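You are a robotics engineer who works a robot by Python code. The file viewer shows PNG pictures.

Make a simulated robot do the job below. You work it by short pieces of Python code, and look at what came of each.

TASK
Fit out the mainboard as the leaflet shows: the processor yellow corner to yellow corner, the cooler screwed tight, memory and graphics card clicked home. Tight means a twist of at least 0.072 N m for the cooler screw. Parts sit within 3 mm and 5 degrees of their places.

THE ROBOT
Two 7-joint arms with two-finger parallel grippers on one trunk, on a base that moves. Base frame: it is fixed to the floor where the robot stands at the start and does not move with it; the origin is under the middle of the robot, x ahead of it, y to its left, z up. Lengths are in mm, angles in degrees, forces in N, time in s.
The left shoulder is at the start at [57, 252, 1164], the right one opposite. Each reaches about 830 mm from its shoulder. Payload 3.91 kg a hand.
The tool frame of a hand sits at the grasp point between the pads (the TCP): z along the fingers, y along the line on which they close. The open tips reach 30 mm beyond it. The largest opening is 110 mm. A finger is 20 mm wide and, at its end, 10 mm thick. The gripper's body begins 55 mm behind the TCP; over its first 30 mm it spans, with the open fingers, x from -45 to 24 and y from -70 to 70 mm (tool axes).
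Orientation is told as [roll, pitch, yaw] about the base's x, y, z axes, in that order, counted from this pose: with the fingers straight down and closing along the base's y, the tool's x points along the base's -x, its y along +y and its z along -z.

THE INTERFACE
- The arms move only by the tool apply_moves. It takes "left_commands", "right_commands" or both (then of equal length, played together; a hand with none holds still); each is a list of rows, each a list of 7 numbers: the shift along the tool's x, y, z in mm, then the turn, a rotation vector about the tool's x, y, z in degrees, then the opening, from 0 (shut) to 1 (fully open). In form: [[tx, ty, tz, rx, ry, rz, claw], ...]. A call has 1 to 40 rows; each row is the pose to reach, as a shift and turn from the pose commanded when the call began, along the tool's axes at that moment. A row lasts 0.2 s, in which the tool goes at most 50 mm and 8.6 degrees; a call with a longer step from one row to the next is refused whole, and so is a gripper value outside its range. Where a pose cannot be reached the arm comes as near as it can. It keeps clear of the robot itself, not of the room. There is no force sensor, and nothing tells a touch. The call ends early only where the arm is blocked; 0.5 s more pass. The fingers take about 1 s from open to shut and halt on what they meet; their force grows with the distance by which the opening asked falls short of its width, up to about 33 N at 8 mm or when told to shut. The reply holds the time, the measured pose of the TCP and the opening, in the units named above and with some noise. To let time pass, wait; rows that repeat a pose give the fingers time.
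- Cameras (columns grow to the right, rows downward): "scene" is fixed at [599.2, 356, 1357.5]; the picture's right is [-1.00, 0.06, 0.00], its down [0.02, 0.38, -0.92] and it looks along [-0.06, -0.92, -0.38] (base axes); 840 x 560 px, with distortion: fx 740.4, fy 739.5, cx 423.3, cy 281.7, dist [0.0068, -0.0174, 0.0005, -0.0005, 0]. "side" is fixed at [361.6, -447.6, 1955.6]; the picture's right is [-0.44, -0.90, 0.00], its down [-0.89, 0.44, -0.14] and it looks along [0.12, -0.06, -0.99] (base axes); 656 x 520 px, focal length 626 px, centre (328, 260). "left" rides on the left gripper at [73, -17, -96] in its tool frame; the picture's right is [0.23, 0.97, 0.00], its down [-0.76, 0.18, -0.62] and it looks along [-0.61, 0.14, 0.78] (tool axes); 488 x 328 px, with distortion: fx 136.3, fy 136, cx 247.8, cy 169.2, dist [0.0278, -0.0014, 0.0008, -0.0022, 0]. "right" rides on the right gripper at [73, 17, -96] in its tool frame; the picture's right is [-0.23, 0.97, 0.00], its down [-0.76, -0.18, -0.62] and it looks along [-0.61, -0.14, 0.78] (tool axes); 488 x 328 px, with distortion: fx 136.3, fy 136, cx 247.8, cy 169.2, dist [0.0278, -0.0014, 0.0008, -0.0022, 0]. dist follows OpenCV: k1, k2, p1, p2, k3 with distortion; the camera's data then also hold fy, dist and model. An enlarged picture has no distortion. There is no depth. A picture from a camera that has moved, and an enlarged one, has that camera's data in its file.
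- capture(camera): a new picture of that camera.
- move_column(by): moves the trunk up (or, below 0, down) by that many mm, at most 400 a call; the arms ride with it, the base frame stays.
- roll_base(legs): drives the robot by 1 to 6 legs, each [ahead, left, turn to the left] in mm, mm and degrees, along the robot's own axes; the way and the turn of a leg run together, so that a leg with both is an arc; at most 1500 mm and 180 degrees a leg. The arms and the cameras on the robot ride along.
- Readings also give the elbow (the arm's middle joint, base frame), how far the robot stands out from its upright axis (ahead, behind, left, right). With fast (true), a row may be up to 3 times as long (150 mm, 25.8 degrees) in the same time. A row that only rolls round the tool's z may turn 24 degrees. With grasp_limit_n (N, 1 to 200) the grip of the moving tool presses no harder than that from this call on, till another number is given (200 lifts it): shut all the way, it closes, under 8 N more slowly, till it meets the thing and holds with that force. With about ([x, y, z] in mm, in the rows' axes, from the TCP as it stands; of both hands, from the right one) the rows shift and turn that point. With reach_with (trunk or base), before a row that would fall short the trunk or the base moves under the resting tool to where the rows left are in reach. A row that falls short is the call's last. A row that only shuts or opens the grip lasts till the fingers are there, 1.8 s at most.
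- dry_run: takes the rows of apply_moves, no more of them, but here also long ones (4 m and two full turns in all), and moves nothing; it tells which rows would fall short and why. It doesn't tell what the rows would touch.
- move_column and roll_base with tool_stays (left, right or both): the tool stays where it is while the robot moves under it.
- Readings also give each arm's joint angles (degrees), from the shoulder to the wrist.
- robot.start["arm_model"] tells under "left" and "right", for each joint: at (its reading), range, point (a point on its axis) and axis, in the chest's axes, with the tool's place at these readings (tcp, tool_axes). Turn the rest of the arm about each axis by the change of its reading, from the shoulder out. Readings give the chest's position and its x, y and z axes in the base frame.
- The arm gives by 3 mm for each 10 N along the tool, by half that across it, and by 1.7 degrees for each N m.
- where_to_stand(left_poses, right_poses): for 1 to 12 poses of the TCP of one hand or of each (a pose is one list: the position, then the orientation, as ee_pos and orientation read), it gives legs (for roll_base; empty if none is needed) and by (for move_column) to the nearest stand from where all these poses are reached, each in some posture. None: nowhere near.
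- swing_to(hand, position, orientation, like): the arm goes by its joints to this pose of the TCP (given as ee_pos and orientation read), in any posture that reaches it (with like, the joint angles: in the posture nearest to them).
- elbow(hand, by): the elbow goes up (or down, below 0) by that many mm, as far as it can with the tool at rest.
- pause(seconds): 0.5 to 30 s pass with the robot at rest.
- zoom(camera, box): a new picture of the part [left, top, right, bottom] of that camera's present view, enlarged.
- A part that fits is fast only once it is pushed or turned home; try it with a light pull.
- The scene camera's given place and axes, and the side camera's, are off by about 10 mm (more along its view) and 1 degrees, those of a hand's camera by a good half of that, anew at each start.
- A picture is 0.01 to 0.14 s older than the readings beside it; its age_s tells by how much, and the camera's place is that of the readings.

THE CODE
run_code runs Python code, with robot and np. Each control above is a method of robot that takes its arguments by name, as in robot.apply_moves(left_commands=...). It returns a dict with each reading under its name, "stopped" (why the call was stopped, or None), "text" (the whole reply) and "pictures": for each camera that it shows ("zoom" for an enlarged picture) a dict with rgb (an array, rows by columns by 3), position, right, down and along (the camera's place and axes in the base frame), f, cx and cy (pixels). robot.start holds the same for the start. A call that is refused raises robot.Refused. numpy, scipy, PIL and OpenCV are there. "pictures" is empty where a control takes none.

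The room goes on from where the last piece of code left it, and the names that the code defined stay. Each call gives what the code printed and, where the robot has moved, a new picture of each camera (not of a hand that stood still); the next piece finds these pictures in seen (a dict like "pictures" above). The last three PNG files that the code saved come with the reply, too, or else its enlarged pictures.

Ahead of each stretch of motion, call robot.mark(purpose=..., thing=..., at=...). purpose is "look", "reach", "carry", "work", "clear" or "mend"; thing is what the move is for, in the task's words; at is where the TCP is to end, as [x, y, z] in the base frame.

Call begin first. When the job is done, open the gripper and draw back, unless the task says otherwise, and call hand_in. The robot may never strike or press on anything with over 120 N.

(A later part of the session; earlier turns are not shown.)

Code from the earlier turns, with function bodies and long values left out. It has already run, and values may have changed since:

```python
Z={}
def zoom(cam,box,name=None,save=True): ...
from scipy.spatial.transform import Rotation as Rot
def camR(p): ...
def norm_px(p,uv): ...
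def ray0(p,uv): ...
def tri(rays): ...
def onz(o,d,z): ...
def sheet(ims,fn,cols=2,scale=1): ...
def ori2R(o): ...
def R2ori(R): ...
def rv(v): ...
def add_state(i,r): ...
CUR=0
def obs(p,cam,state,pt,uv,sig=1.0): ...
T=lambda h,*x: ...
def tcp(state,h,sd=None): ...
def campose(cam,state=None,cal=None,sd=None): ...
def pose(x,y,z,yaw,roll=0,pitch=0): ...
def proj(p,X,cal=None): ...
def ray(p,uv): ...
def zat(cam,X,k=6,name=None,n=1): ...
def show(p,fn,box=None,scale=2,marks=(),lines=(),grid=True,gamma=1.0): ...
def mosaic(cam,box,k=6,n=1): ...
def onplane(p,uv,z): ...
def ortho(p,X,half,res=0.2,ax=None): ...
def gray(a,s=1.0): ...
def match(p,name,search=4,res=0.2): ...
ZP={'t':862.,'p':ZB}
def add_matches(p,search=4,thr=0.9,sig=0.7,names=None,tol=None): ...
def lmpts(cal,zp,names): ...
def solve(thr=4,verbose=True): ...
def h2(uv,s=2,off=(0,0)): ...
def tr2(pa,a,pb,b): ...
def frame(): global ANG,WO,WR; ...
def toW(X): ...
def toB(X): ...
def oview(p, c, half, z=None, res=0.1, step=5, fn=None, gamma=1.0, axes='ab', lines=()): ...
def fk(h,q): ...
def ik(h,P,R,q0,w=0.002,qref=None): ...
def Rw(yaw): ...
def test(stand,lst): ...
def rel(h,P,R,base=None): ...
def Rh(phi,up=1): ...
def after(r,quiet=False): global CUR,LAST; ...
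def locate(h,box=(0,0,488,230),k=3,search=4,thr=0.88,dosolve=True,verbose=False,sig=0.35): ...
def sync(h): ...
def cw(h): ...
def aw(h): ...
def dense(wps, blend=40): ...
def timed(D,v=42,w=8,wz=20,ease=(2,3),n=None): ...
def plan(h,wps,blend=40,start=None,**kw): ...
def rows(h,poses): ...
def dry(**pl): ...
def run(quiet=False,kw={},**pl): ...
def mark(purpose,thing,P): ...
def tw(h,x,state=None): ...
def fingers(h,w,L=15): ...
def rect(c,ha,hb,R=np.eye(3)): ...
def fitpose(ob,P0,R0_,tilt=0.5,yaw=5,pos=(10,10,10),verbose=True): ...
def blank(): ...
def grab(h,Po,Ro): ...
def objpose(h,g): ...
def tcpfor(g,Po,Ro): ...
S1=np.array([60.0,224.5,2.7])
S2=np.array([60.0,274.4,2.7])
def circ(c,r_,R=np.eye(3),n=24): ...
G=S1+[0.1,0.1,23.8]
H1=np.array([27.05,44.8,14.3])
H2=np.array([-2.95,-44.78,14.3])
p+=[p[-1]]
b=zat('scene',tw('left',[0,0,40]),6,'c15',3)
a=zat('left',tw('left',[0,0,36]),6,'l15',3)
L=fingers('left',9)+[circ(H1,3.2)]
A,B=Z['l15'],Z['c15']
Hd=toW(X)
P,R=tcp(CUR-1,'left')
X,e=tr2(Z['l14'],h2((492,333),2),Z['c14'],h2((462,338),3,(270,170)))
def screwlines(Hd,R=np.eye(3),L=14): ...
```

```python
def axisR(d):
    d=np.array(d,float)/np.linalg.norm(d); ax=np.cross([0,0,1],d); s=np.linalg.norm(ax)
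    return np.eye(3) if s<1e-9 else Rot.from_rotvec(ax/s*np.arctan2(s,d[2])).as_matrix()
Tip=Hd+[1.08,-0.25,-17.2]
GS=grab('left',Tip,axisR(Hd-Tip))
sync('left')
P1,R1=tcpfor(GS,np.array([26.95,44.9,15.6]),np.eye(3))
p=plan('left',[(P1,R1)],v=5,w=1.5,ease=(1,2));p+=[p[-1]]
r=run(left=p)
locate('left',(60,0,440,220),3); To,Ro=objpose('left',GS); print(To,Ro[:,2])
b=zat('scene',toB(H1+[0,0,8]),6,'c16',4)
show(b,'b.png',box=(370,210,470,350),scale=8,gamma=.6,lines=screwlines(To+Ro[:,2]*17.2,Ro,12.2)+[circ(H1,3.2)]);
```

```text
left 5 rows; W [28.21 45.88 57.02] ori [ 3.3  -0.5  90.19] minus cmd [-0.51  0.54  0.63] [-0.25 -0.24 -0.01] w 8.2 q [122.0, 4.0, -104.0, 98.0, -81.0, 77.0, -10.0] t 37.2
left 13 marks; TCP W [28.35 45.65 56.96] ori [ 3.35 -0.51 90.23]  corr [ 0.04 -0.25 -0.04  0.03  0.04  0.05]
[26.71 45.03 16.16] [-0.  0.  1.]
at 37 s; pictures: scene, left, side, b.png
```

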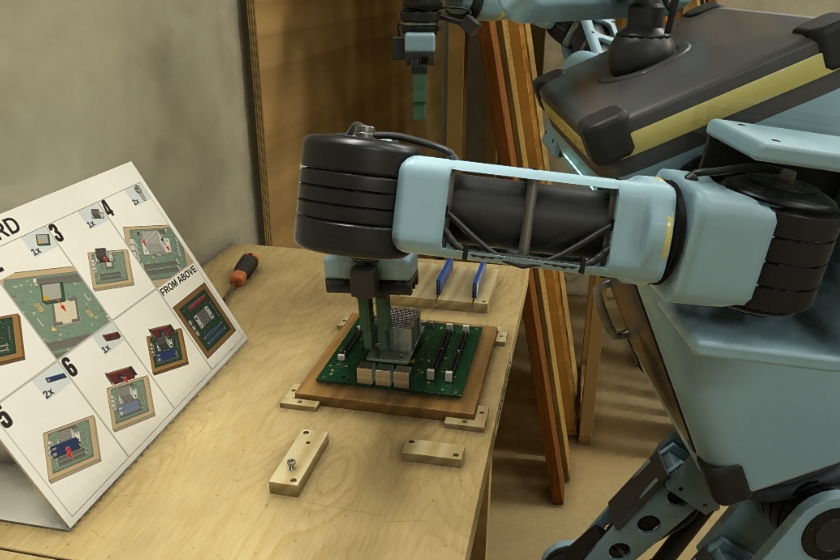

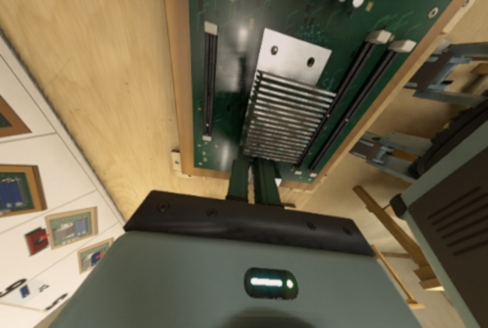

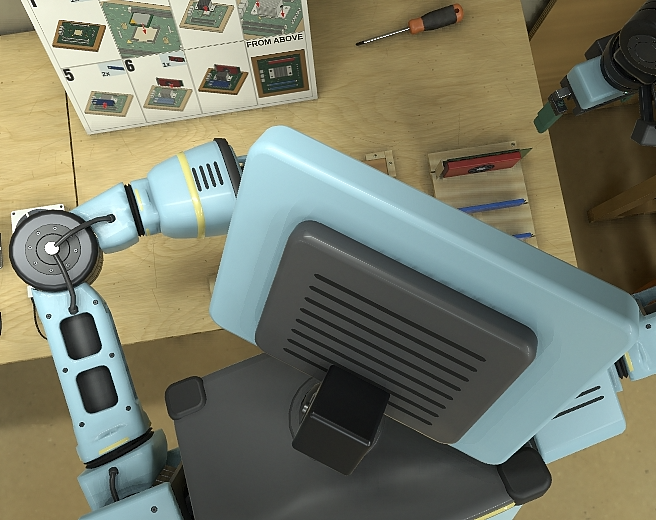

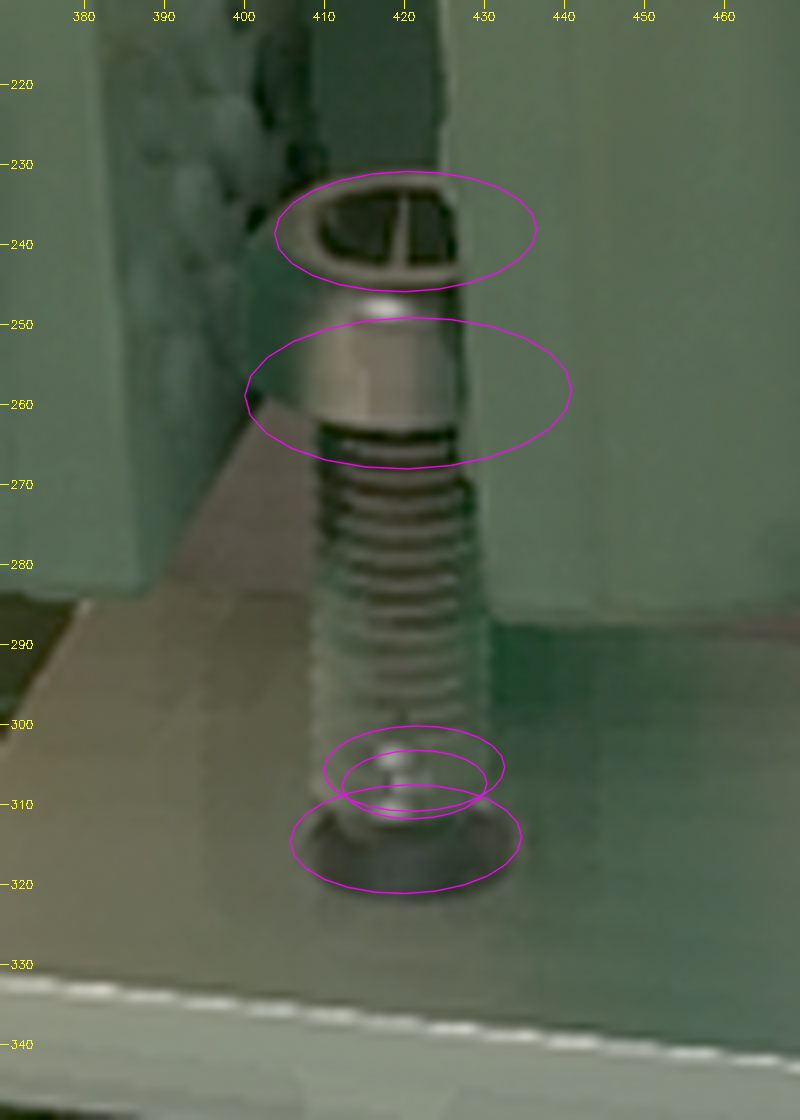

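```python
P,R=cw('left')
p=plan('left',[(P+[0,0,-6.8],)],v=1.8,ease=(0,1));p+=[p[-1]]
r=run(left=p)
locate('left',(60,0,440,220),3); To,Ro=objpose('left',GS); print(To,Ro[:,2])
b=zat('scene',toB(H1+[0,0,8]),6,'c17',4)
show(b,'b.png',box=(370,210,470,350),scale=8,gamma=.6,lines=screwlines(To+Ro[:,2]*17.2,Ro,12.2)[:1]+[circ(H1,3.2)]);
```

```text
left 6 rows; W [29.32 46.74 53.3 ] ori [ 3.3  -0.5  90.19] minus cmd [0.58 1.4  3.73] [-0.25 -0.24 -0.01] w 8.2 q [121.0, 4.0, -104.0, 98.0, -81.0, 77.0, -10.0] t 38.5
left 12 marks; TCP W [28.88 46.61 52.14] ori [ 3.3 -0.5 90.2]  corr [-0.43  0.03 -1.13  0.   -0.    0.02]
[27.27 45.99 11.35] [-0.  0.  1.]
at 39 s; pictures: scene, left, side, b.png
```

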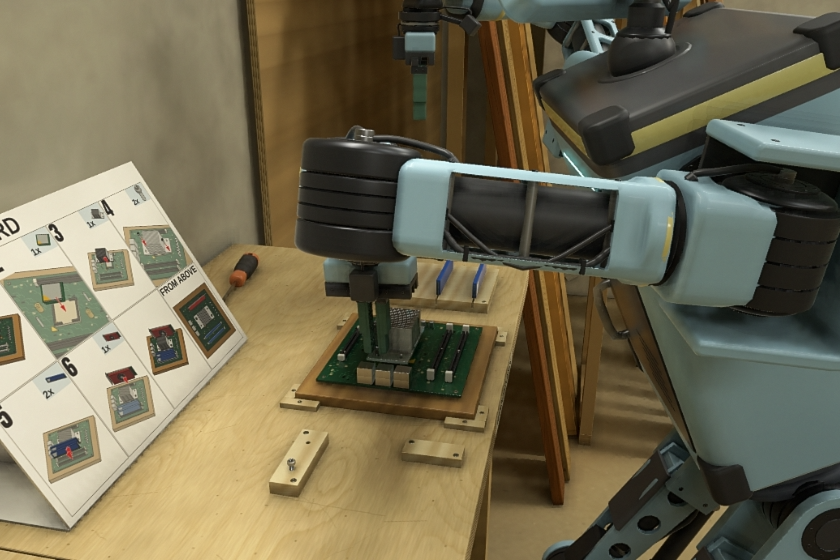

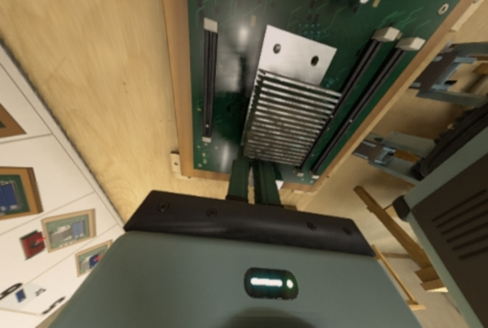

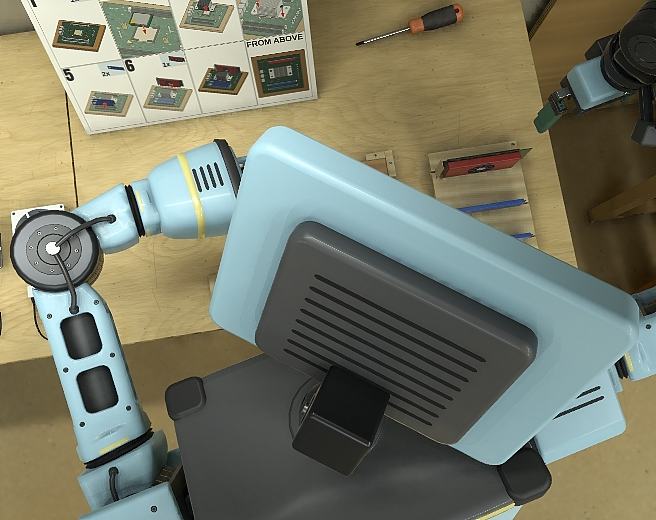

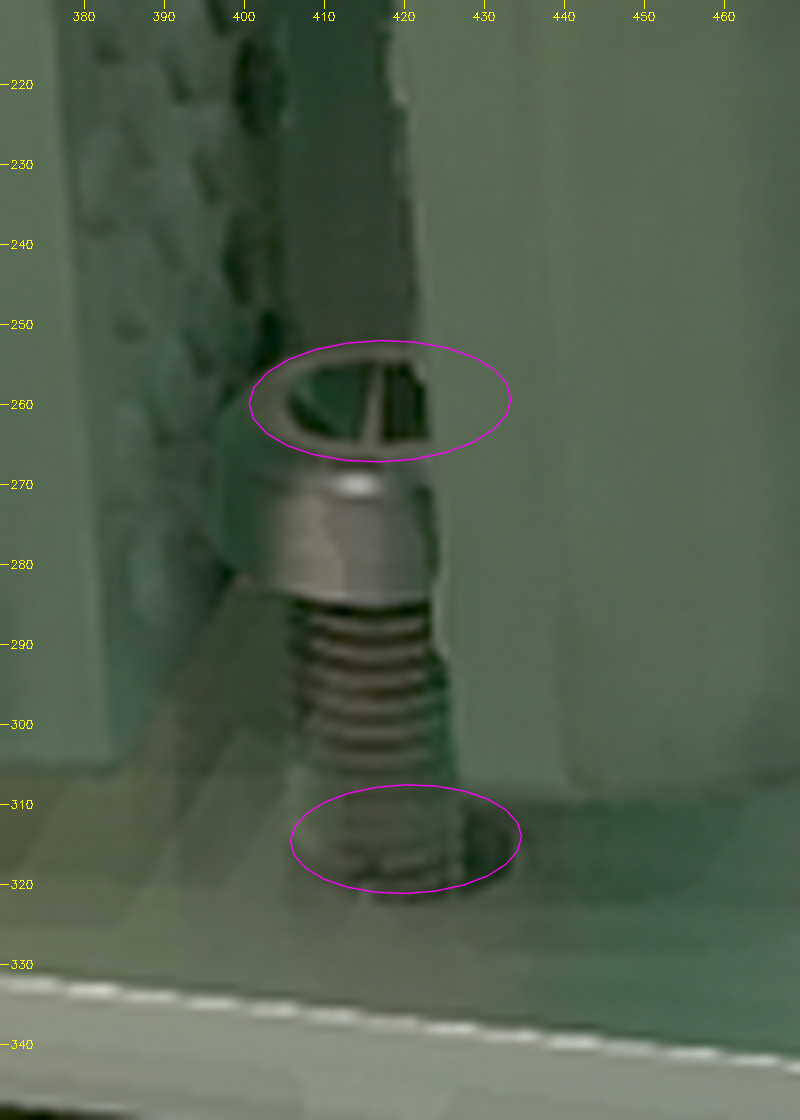

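```python
P,R=cw('left')
p=[(P+[-.1,-.5,1.0],R,0),(P+[-.25,-1.1,1.0],R,0),(P+[-.25,-1.1,0.3],R,0),(P+[-.25,-1.1,0],R,0)]
r=run(left=p)
locate('left',(60,0,440,220),3); To,Ro=objpose('left',GS); print(To,Ro[:,2])
b=zat('scene',toB(H1+[0,0,8]),6,'c18',4)
show(b,'b.png',box=(370,230,470,350),scale=8,gamma=.6,lines=screwlines(To+Ro[:,2]*17.2,Ro,12.2)[:1]+[circ(H1,3.2)]);
```

```text
left 4 rows; W [29.23 44.6  48.67] ori [ 3.3  -0.5  90.18] minus cmd [ 0.76  0.39 -0.87] [-0.25 -0.24 -0.01] w 8.2 q [121.0, 4.0, -104.0, 98.0, -82.0, 77.0, -10.0] t 39.4
left 13 marks; TCP W [28.21 45.35 50.96] ori [ 3.3  -0.54 90.19]  corr [-0.69  0.99  2.18  0.04 -0.01  0.01]
[26.61 44.76 10.17] [-0.  0.  1.]
at 39 s; pictures: scene, side, b.png
```

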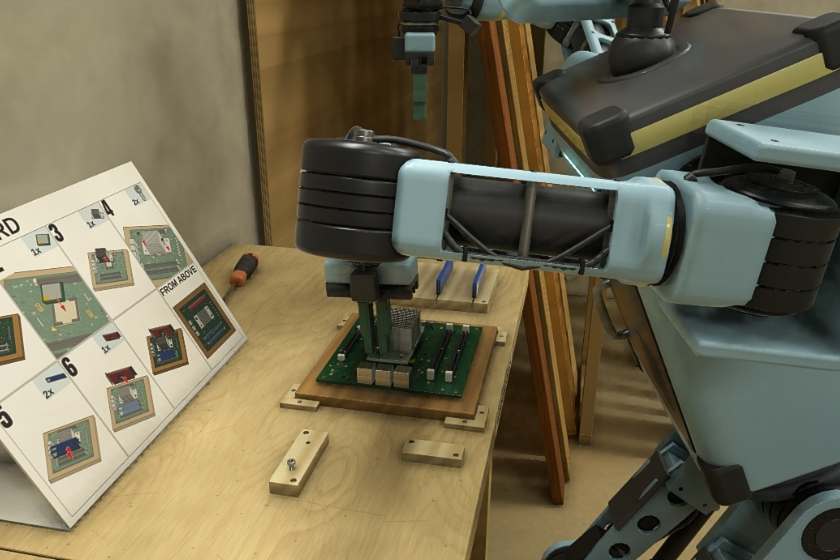

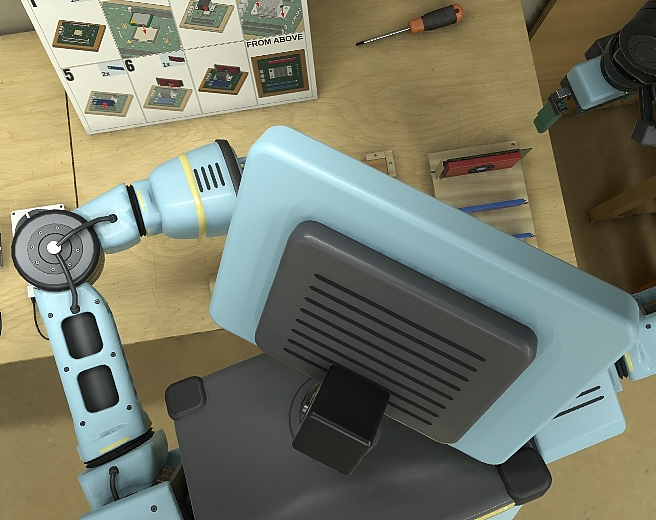

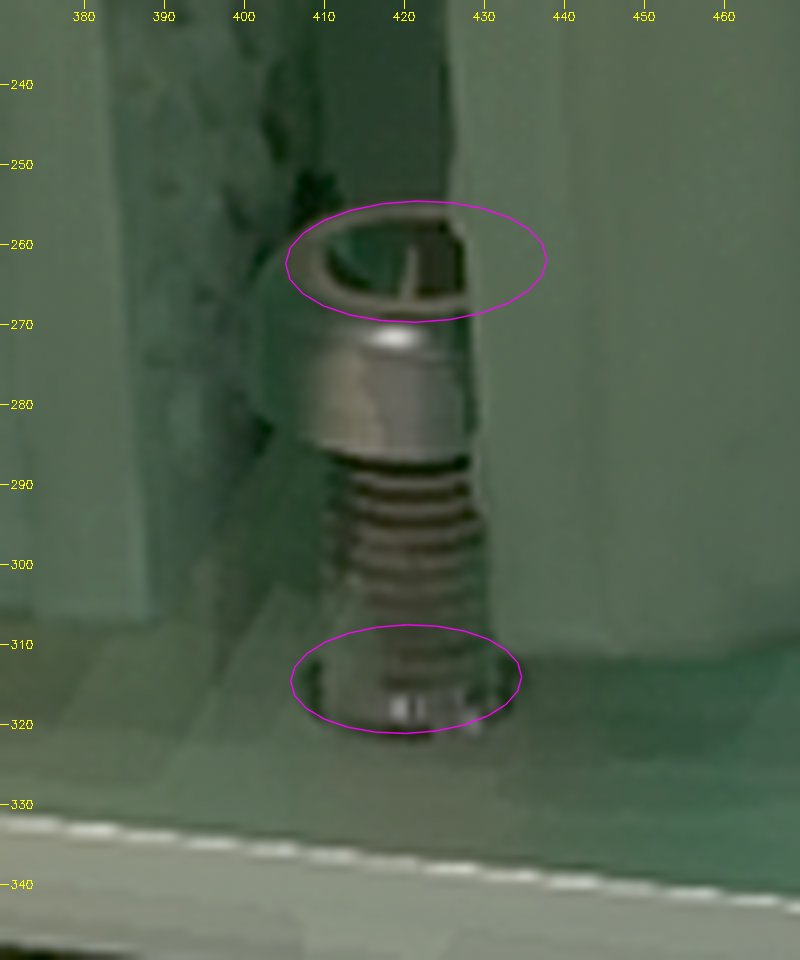

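```python
P,R=cw('left')
p=[(P+[.15,0,-1.0],R,0),(P+[.2,0,-2.0],R,0),(P+[.2,0,-2.0],R,0)]
r=run(left=p)
locate('left',(60,0,440,220),3); To,Ro=objpose('left',GS); print(To,Ro[:,2])
b=zat('scene',toB(H1+[0,0,8]),6,'c19',4)
show(b,'b.png',box=(370,230,470,350),scale=8,gamma=.6,lines=screwlines(To+Ro[:,2]*17.2,Ro,12.2)[:1]+[circ(H1,3.2)]);
```

```text
left 3 rows; W [28.71 45.4  48.88] ori [ 3.3  -0.5  90.18] minus cmd [0.1  1.19 1.23] [-0.25 -0.24 -0.01] w 8.2 q [121.0, 4.0, -104.0, 98.0, -82.0, 77.0, -10.0] t 40.1
left 12 marks; TCP W [29.01 45.4  49.07] ori [ 3.34 -0.52 90.21]  corr [ 0.27 -0.1   0.19  0.03  0.04  0.03]
[27.37 44.79  8.27] [-0.  0.  1.]
at 40 s; pictures: scene, side, b.png
```

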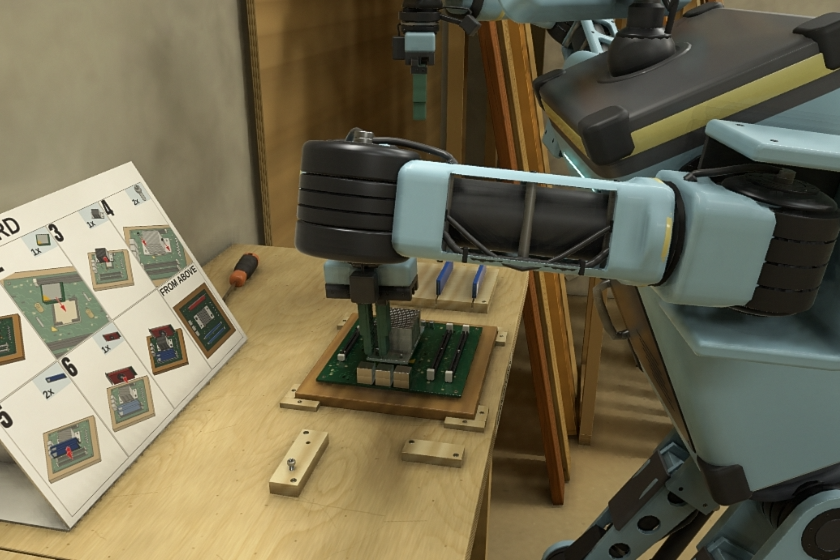

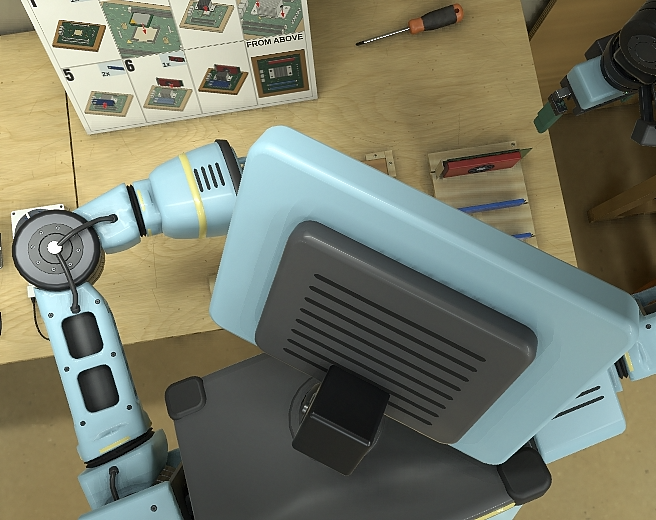

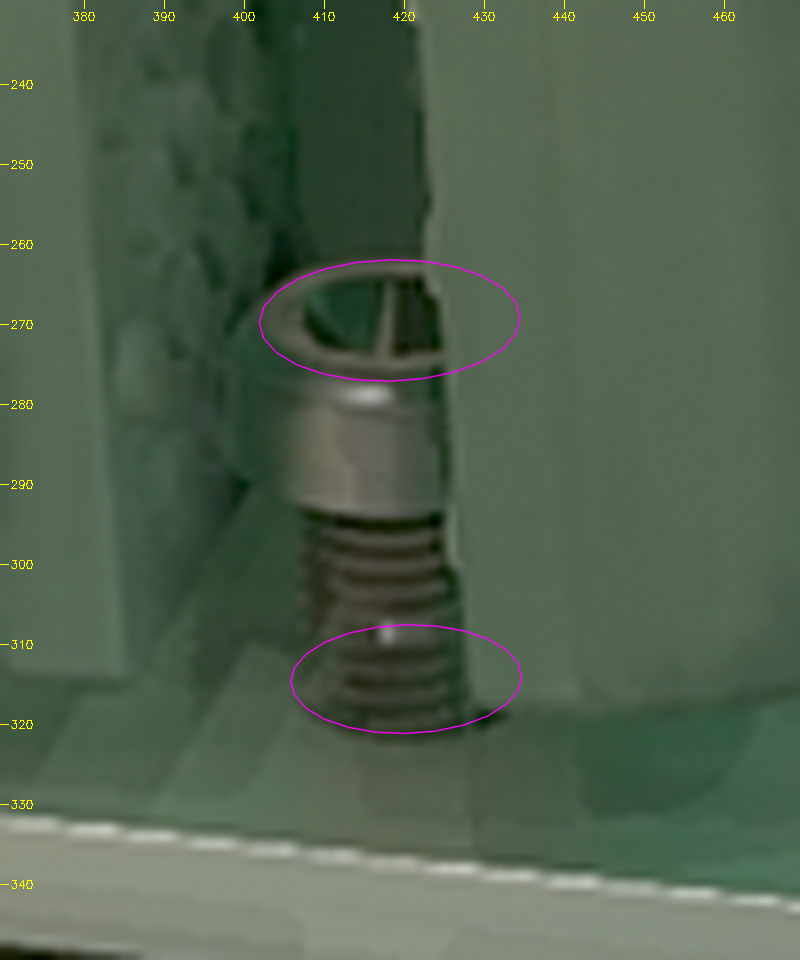

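```python
P,R=cw('left')
mark('clear','cooler screw',P+[0,0,30])
p=[(P+[0,-.3,-1.0],R,0),(P+[0,-.3,-1.0],R,17/110)]
p+=plan('left',[(P+[0,0,32],Rw(90),19/110)],start=p[-1],v=20)
r=run(left=p)
locate('left',(60,0,440,220),3)
b=zat('scene',toB(H1+[0,0,8]),6,'c20',4)
o_,d_=ray(b,(420,280));
show(b,'b.png',box=(370,230,470,350),scale=8,gamma=.6,lines=[circ(H1+[0,0,z],3.6) for z in(4,7,10)]);
```

```text
left 6 rows; W [28.55 44.63 79.68] ori [-0.1   0.   90.28] minus cmd [-0.07  0.4   0.03] [ 0.   -0.1   0.28] w 20.3 q [124.0, 5.0, -102.0, 101.0, -82.0, 78.0, -8.0] t 42.3
left 16 marks; TCP W [28.84 45.19 80.38] ori [-0.13 -0.01 90.19]  corr [ 0.44  0.41  0.67 -0.   -0.03 -0.1 ]
at 42 s; pictures: scene, left, side, b.png
```

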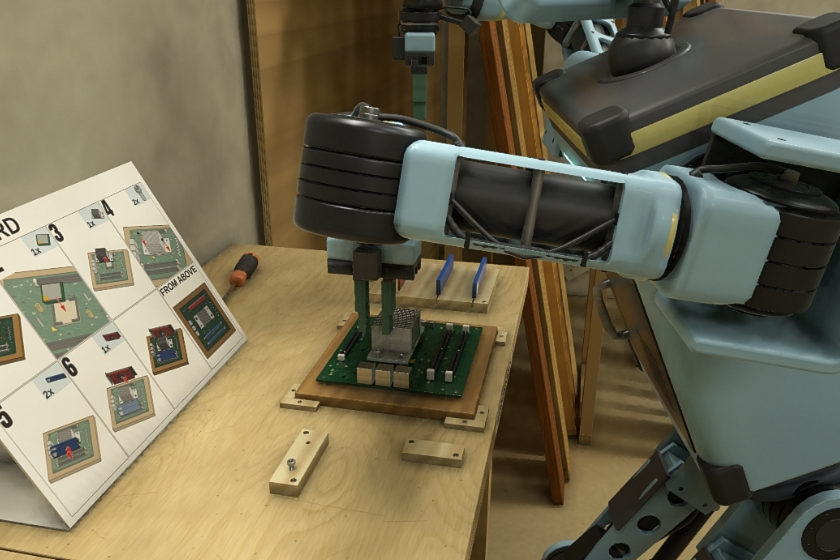

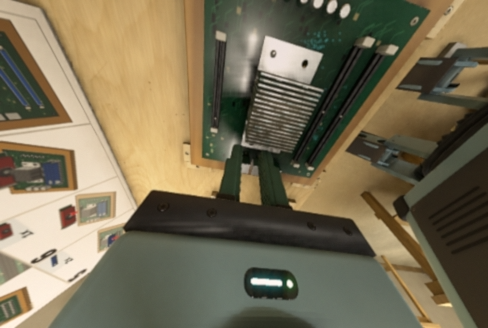

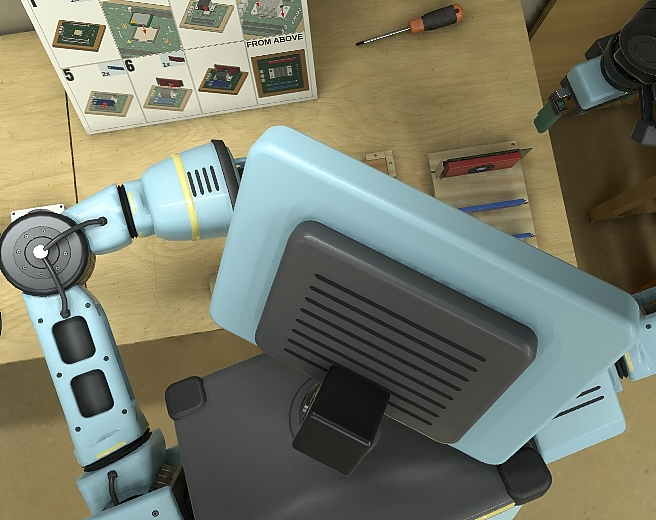

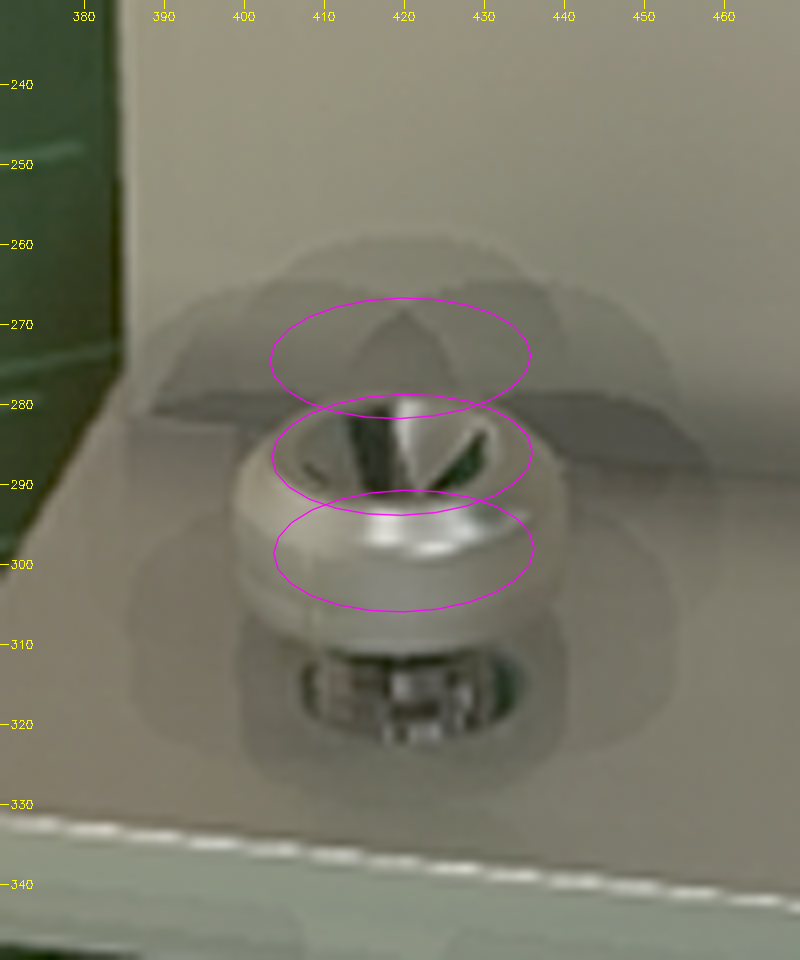

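```python
sync('left');P,R=cw('left')
G=S2+[0,0,23.8]
p=plan('left',[([35,110,85],Rw(90),19/110),([G[0],G[1],72],),(G,None,17/110)],blend=[50,25],ease=(2,4));p+=[p[-1]]
mark('reach','cooler screw',G)
r=run(left=p)
locate('left',(0,0,488,220),3,thr=.85)
b=zat('scene',toB(S2),6,'c21',2); a=zat('left',toB(S2),6,'l21',2)
L=fingers('left',17)+[circ(S2,3.6)]
sheet([show(a,None,box=(120,60,370,260),scale=3,gamma=.7,lines=L),show(b,None,box=(290,180,550,380),scale=3,gamma=.7,lines=L)],'a.png')
```

```text
left 11 rows; W [ 60.75 277.28  26.11] ori [ 0.1  -0.1  89.88] minus cmd [ 0.75  2.88 -0.39] [ 0.1   0.1  -0.12] w 17.5 q [121.0, 37.0, -110.0, 106.0, -89.0, 73.0, -34.0] t 45.1
left 10 marks; TCP W [ 60.43 274.74  27.09] ori [ 0.13 -0.07 89.85]  corr [-1.06 -2.28  0.88 -0.02  0.03 -0.03]
at 45 s; pictures: scene, left, side, a.png
```

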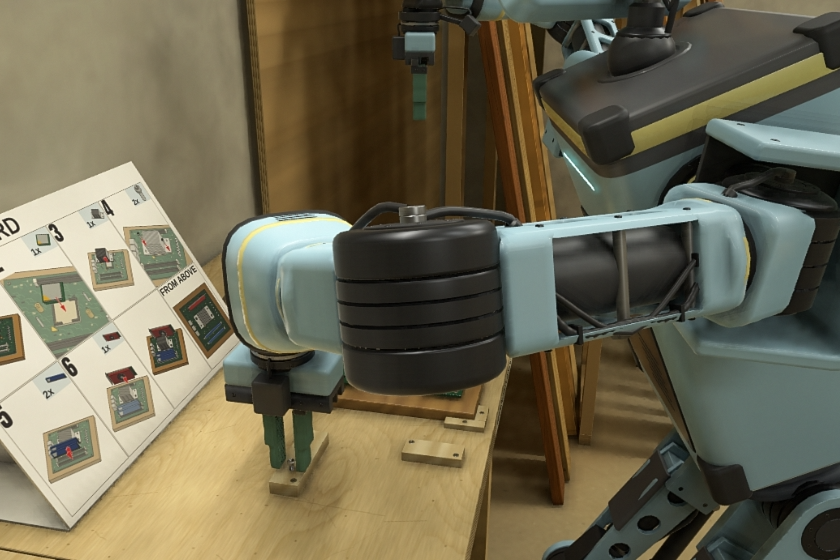

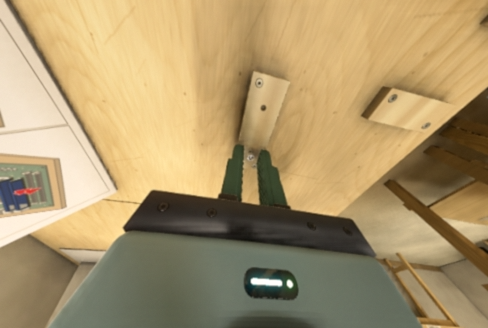

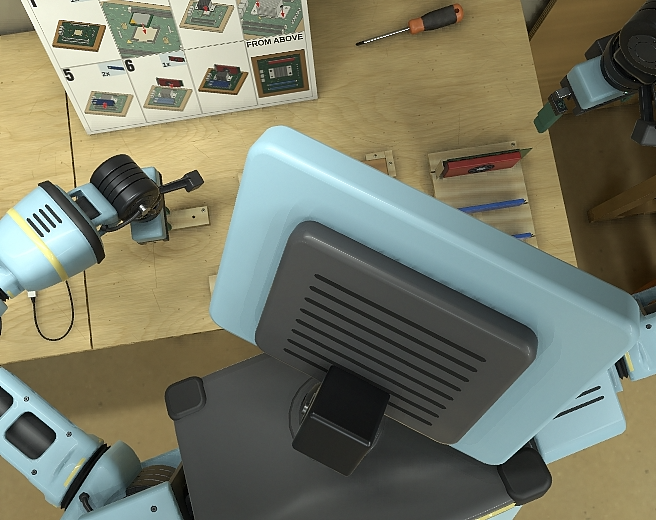

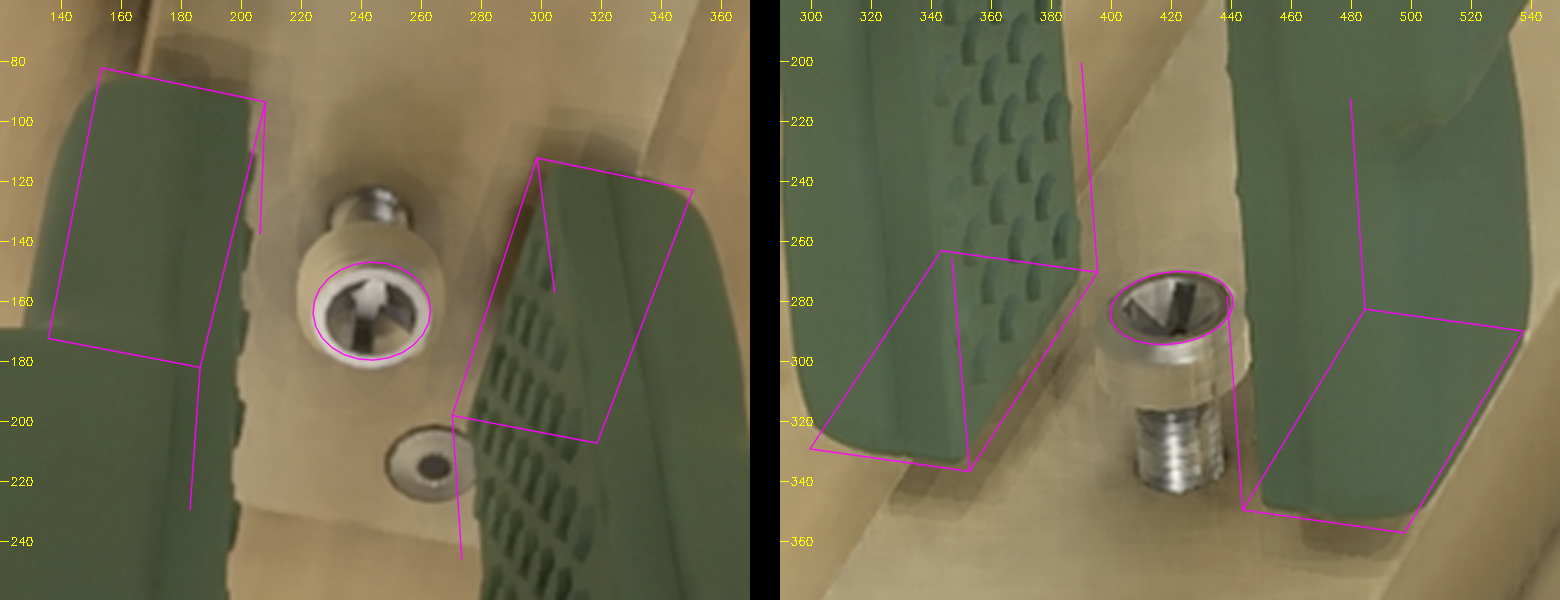

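```python
P,R=cw('left'); P=P+[-0.2,0,0]
r=run(left=[(P,R,0)],kw=dict(grasp_limit_n=15)); assert 7<r['left_gripper_width']<10
p=plan('left',[(P+[0,0,14],)],v=7,ease=(1,0))
p+=plan('left',[([P[0],P[1],110],),([H2[0],H2[1]-5,110],),([H2[0],H2[1]-1,80],),([H2[0],H2[1],61],)],start=p[-1],blend=[45,12,8],v=36,ease=(2,4))
p+=[p[-1]]
print([np.round(x[0]).tolist() for x in p[-8:]])
mark('carry','cooler screw',H2+[0,0,35])
r=run(left=p)
locate('left',(60,0,440,220),3)
b=zat('scene',tw('left',[0,0,36]),6,'c22',3); a=zat('left',tw('left',[0,0,36]),6,'l22',3)
show(a,'a.png',box=(180,100,310,230),scale=8,gamma=.7,lines=[circ(H2,3.2)]);show(b,'b.png',box=(310,190,530,380),scale=4,gamma=.7,lines=[circ(H2,3.2)]);
```

```text
left 1 rows; W [ 60.63 277.3   26.21] ori [ 0.1  -0.1  89.88] minus cmd [ 0.82  2.95 -0.39] [ 0.1   0.1  -0.12] w 8.2 q [121.0, 37.0, -110.0, 106.0, -89.0, 73.0, -34.0] t 46.1
[[16.0, 47.0, 110.0], [9.0, 12.0, 110.0], [2.0, -23.0, 110.0], [-3.0, -48.0, 103.0], [-3.0, -46.0, 82.0], [-3.0, -45.0, 68.0], [-3.0, -45.0, 61.0], [-3.0, -45.0, 61.0]]
left 19 rows; W [ -3.7  -44.07  59.21] ori [ 0.1  -0.1  89.88] minus cmd [-0.75  0.71 -1.79] [ 0.1   0.1  -0.12] w 8.1 q [124.0, -10.0, -103.0, 94.0, -81.0, 75.0, -1.0] t 50.1
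left 20 marks; TCP W [ -3.19 -43.96  59.94] ori [ 0.13 -0.09 89.88]  corr [ 0.49 -0.06  0.72  0.    0.03 -0.01]
at 50 s; pictures: scene, left, side, a.png, b.png
```

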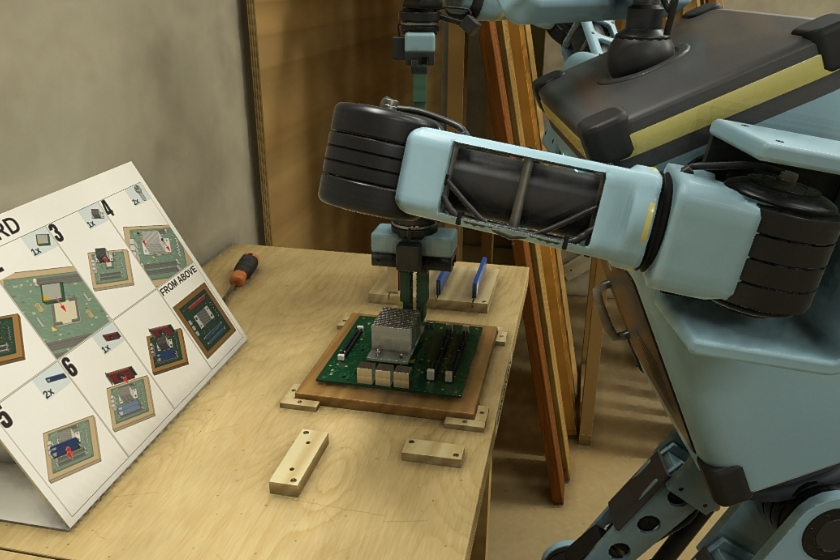

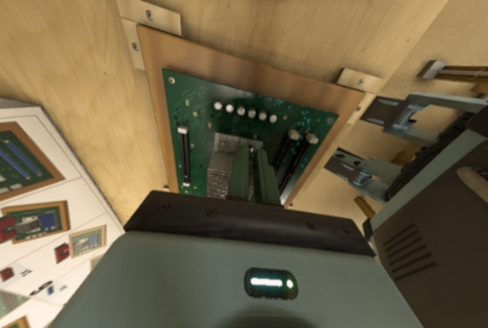

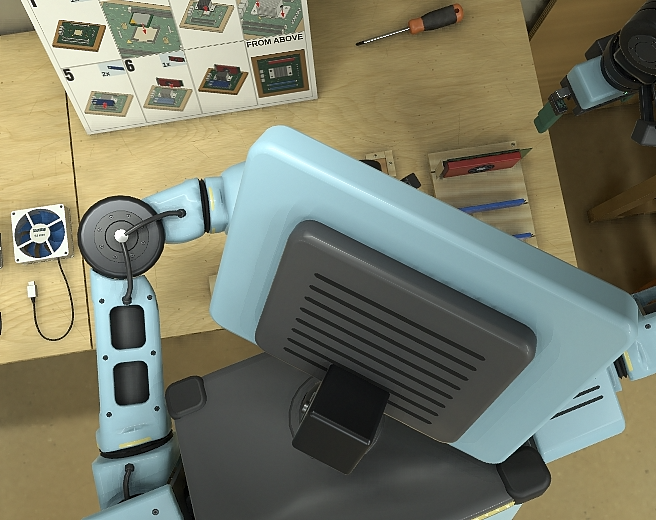

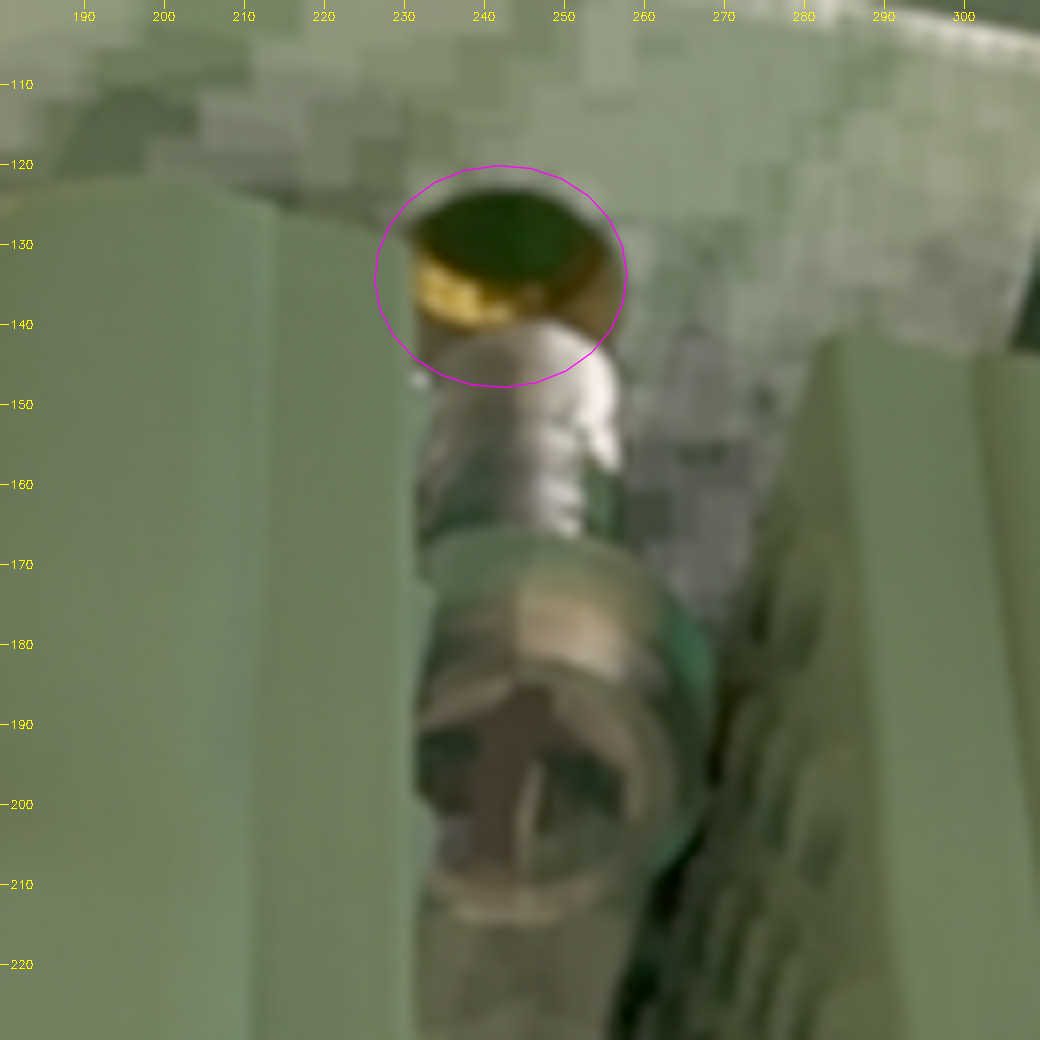

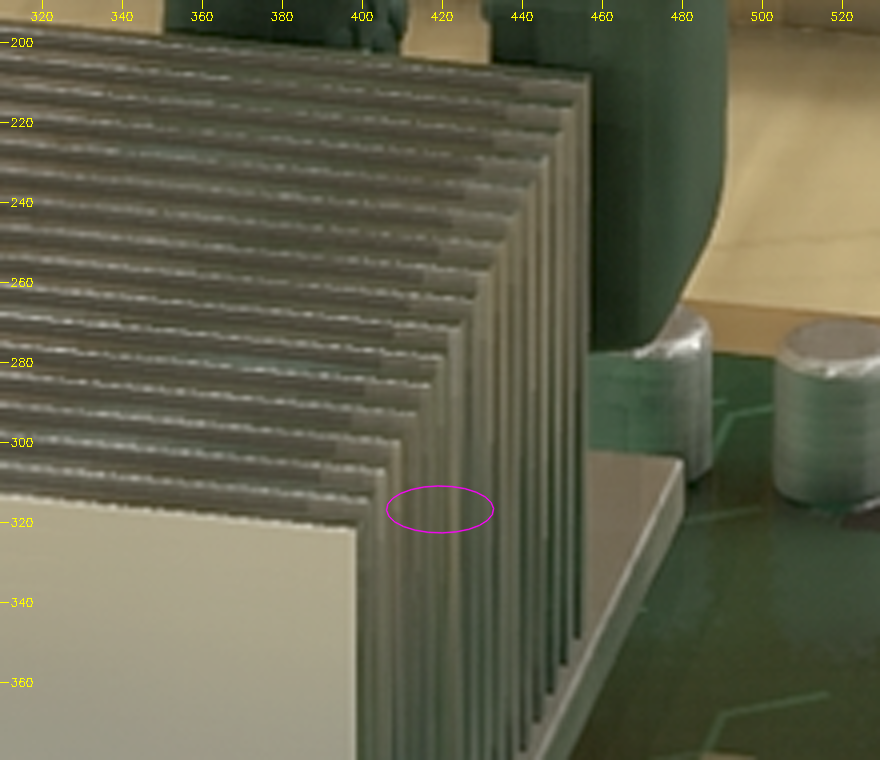

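```python
A=Z['l22']; P,R=aw('left')
Hd=toW(onplane(A,h2((525,795),8,(180,100)),ZP['p']+P[2]-24.2)); print(Hd,grab('left',Hd,np.eye(3))[0])
def screwlines(Hd,R=np.eye(3),L=17.2):
    d=R[:,2]; return [circ(Hd,3.6,R),circ(Hd-d*4,4.5,R),circ(Hd-d*(L-.5),2.5,R)]
show(A,'a.png',box=(200,110,290,225),scale=9,gamma=.7,lines=screwlines(Hd));
print(toW(onplane(A,h2((505,300),8,(180,100)),ZP['p']+14.4)))
```

```text
[ -3.56 -43.58  35.74] [-0.34  0.32 24.2 ]
[ -3.2  -44.23  14.4 ]
at 50 s; pictures: a.png
```

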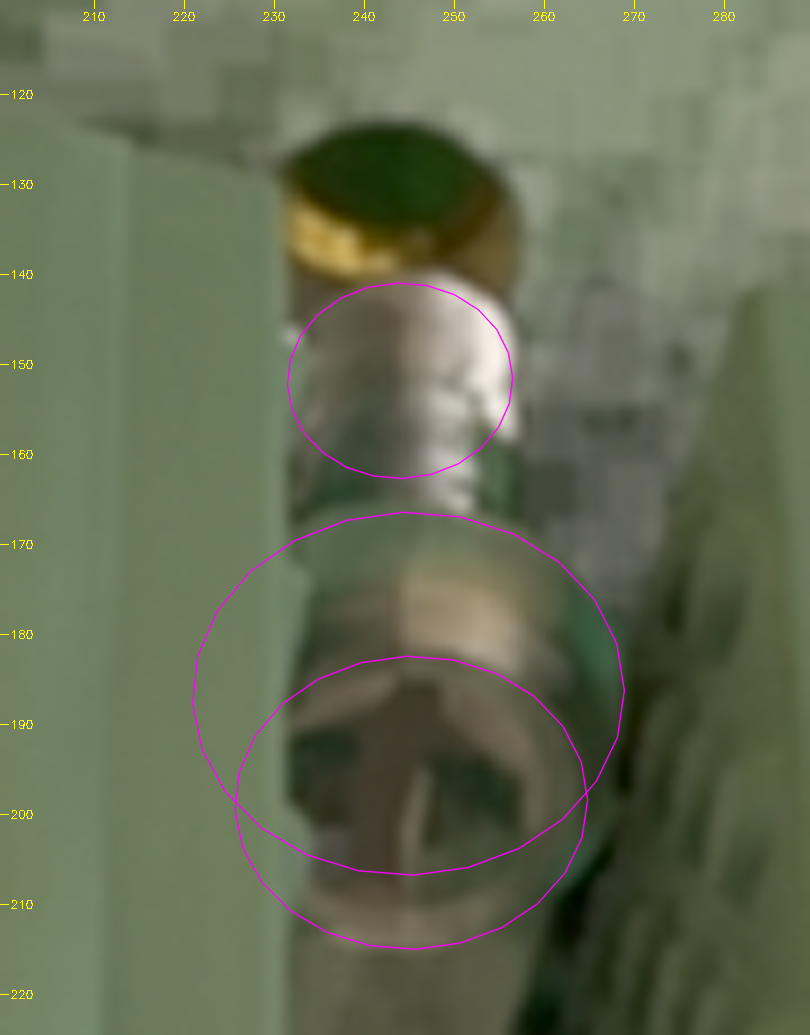

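```python
GS=grab('left',Hd+[-0.12,-0.1,-17.2],np.eye(3))
To,_=objpose('left',GS); P,R=cw('left'); d=np.array([-3.05,-44.65,15.3])-To; print(d)
p=[(P+d*[.8,.8,.5],R,0),(P+d,R,0),(P+d,R,0)]
r=run(left=p)
locate('left',(60,0,440,220),3); To,Ro=objpose('left',GS); print(To,Ro[:,2])
a=zat('left',tw('left',[0,0,36]),6,'l23',3)
show(a,'a.png',box=(200,110,290,225),scale=7,gamma=.7,lines=screwlines(To+[0,0,17.2]));
```

```text
[ 0.63 -0.97 -3.24]
left 3 rows; W [ -1.41 -46.58  58.62] ori [ 0.1  -0.1  89.89] minus cmd [ 0.88 -0.85  0.85] [ 0.1   0.1  -0.12] w 8.1 q [124.0, -10.0, -103.0, 94.0, -81.0, 75.0, -1.0] t 50.7
left 21 marks; TCP W [ -2.67 -45.32  57.82] ori [ 0.15 -0.11 89.89]  corr [-0.75  1.55 -0.82  0.03  0.04  0.02]
[ -3.18 -45.02  16.42] [ 0. -0.  1.]
at 51 s; pictures: scene, side, a.png
```

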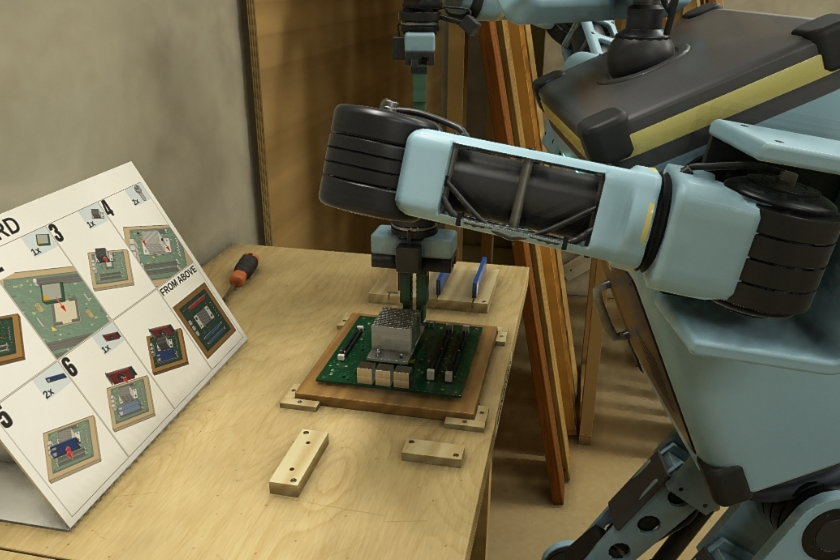

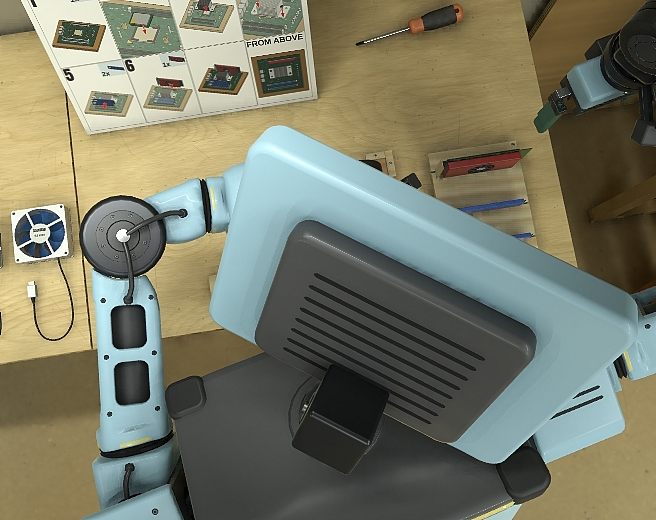

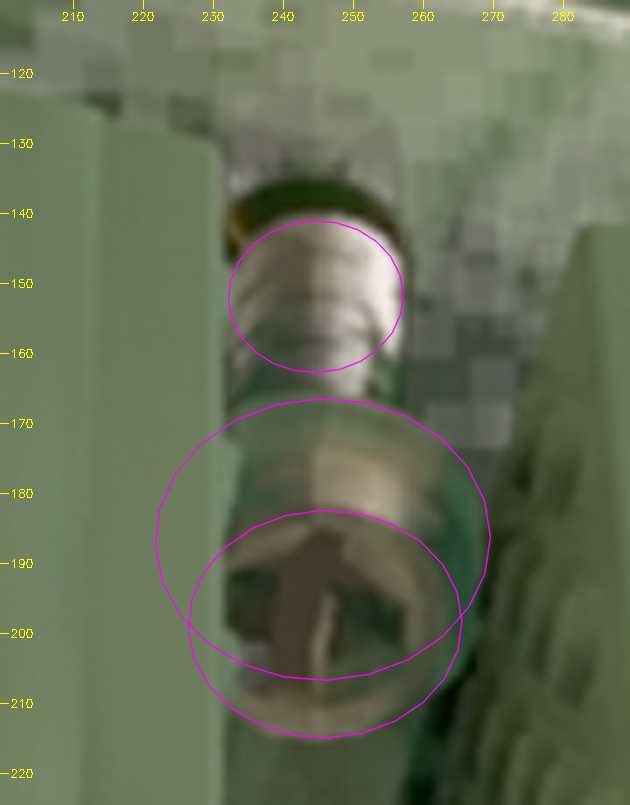

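```python
P,R=cw('left'); P=P+[0.05,0.3,0]
p=[(P+[0,0,-.5],R,0)]+plan('left',[(P+[0,0,-8.8],)],start=(P+[0,0,-.5],R,0),v=1.8,ease=(0,1));p+=[p[-1]]
r=run(left=p)
locate('left',(60,0,440,220),3); To,Ro=objpose('left',GS); print(To,Ro[:,2])
a=zat('left',tw('left',[0,0,36]),6,'l24',3)
show(a,'a.png',box=(200,110,290,225),scale=7,gamma=.7,lines=screwlines(To+[0,0,17.2])[:2]);
```

```text
left 8 rows; W [ -3.14 -46.67  48.44] ori [ 0.1  -0.1  89.87] minus cmd [-0.81 -1.25 -0.55] [ 0.1   0.1  -0.12] w 8.1 q [123.0, -10.0, -104.0, 94.0, -82.0, 74.0, -1.0] t 52.6
left 19 marks; TCP W [ -2.21 -45.2   48.25] ori [ 0.13 -0.09 89.88]  corr [ 1.3   1.07 -0.22  0.    0.03 -0.01]
[ -2.7  -44.91   6.85] [-0.  0.  1.]
at 53 s; pictures: scene, left, side, a.png
```

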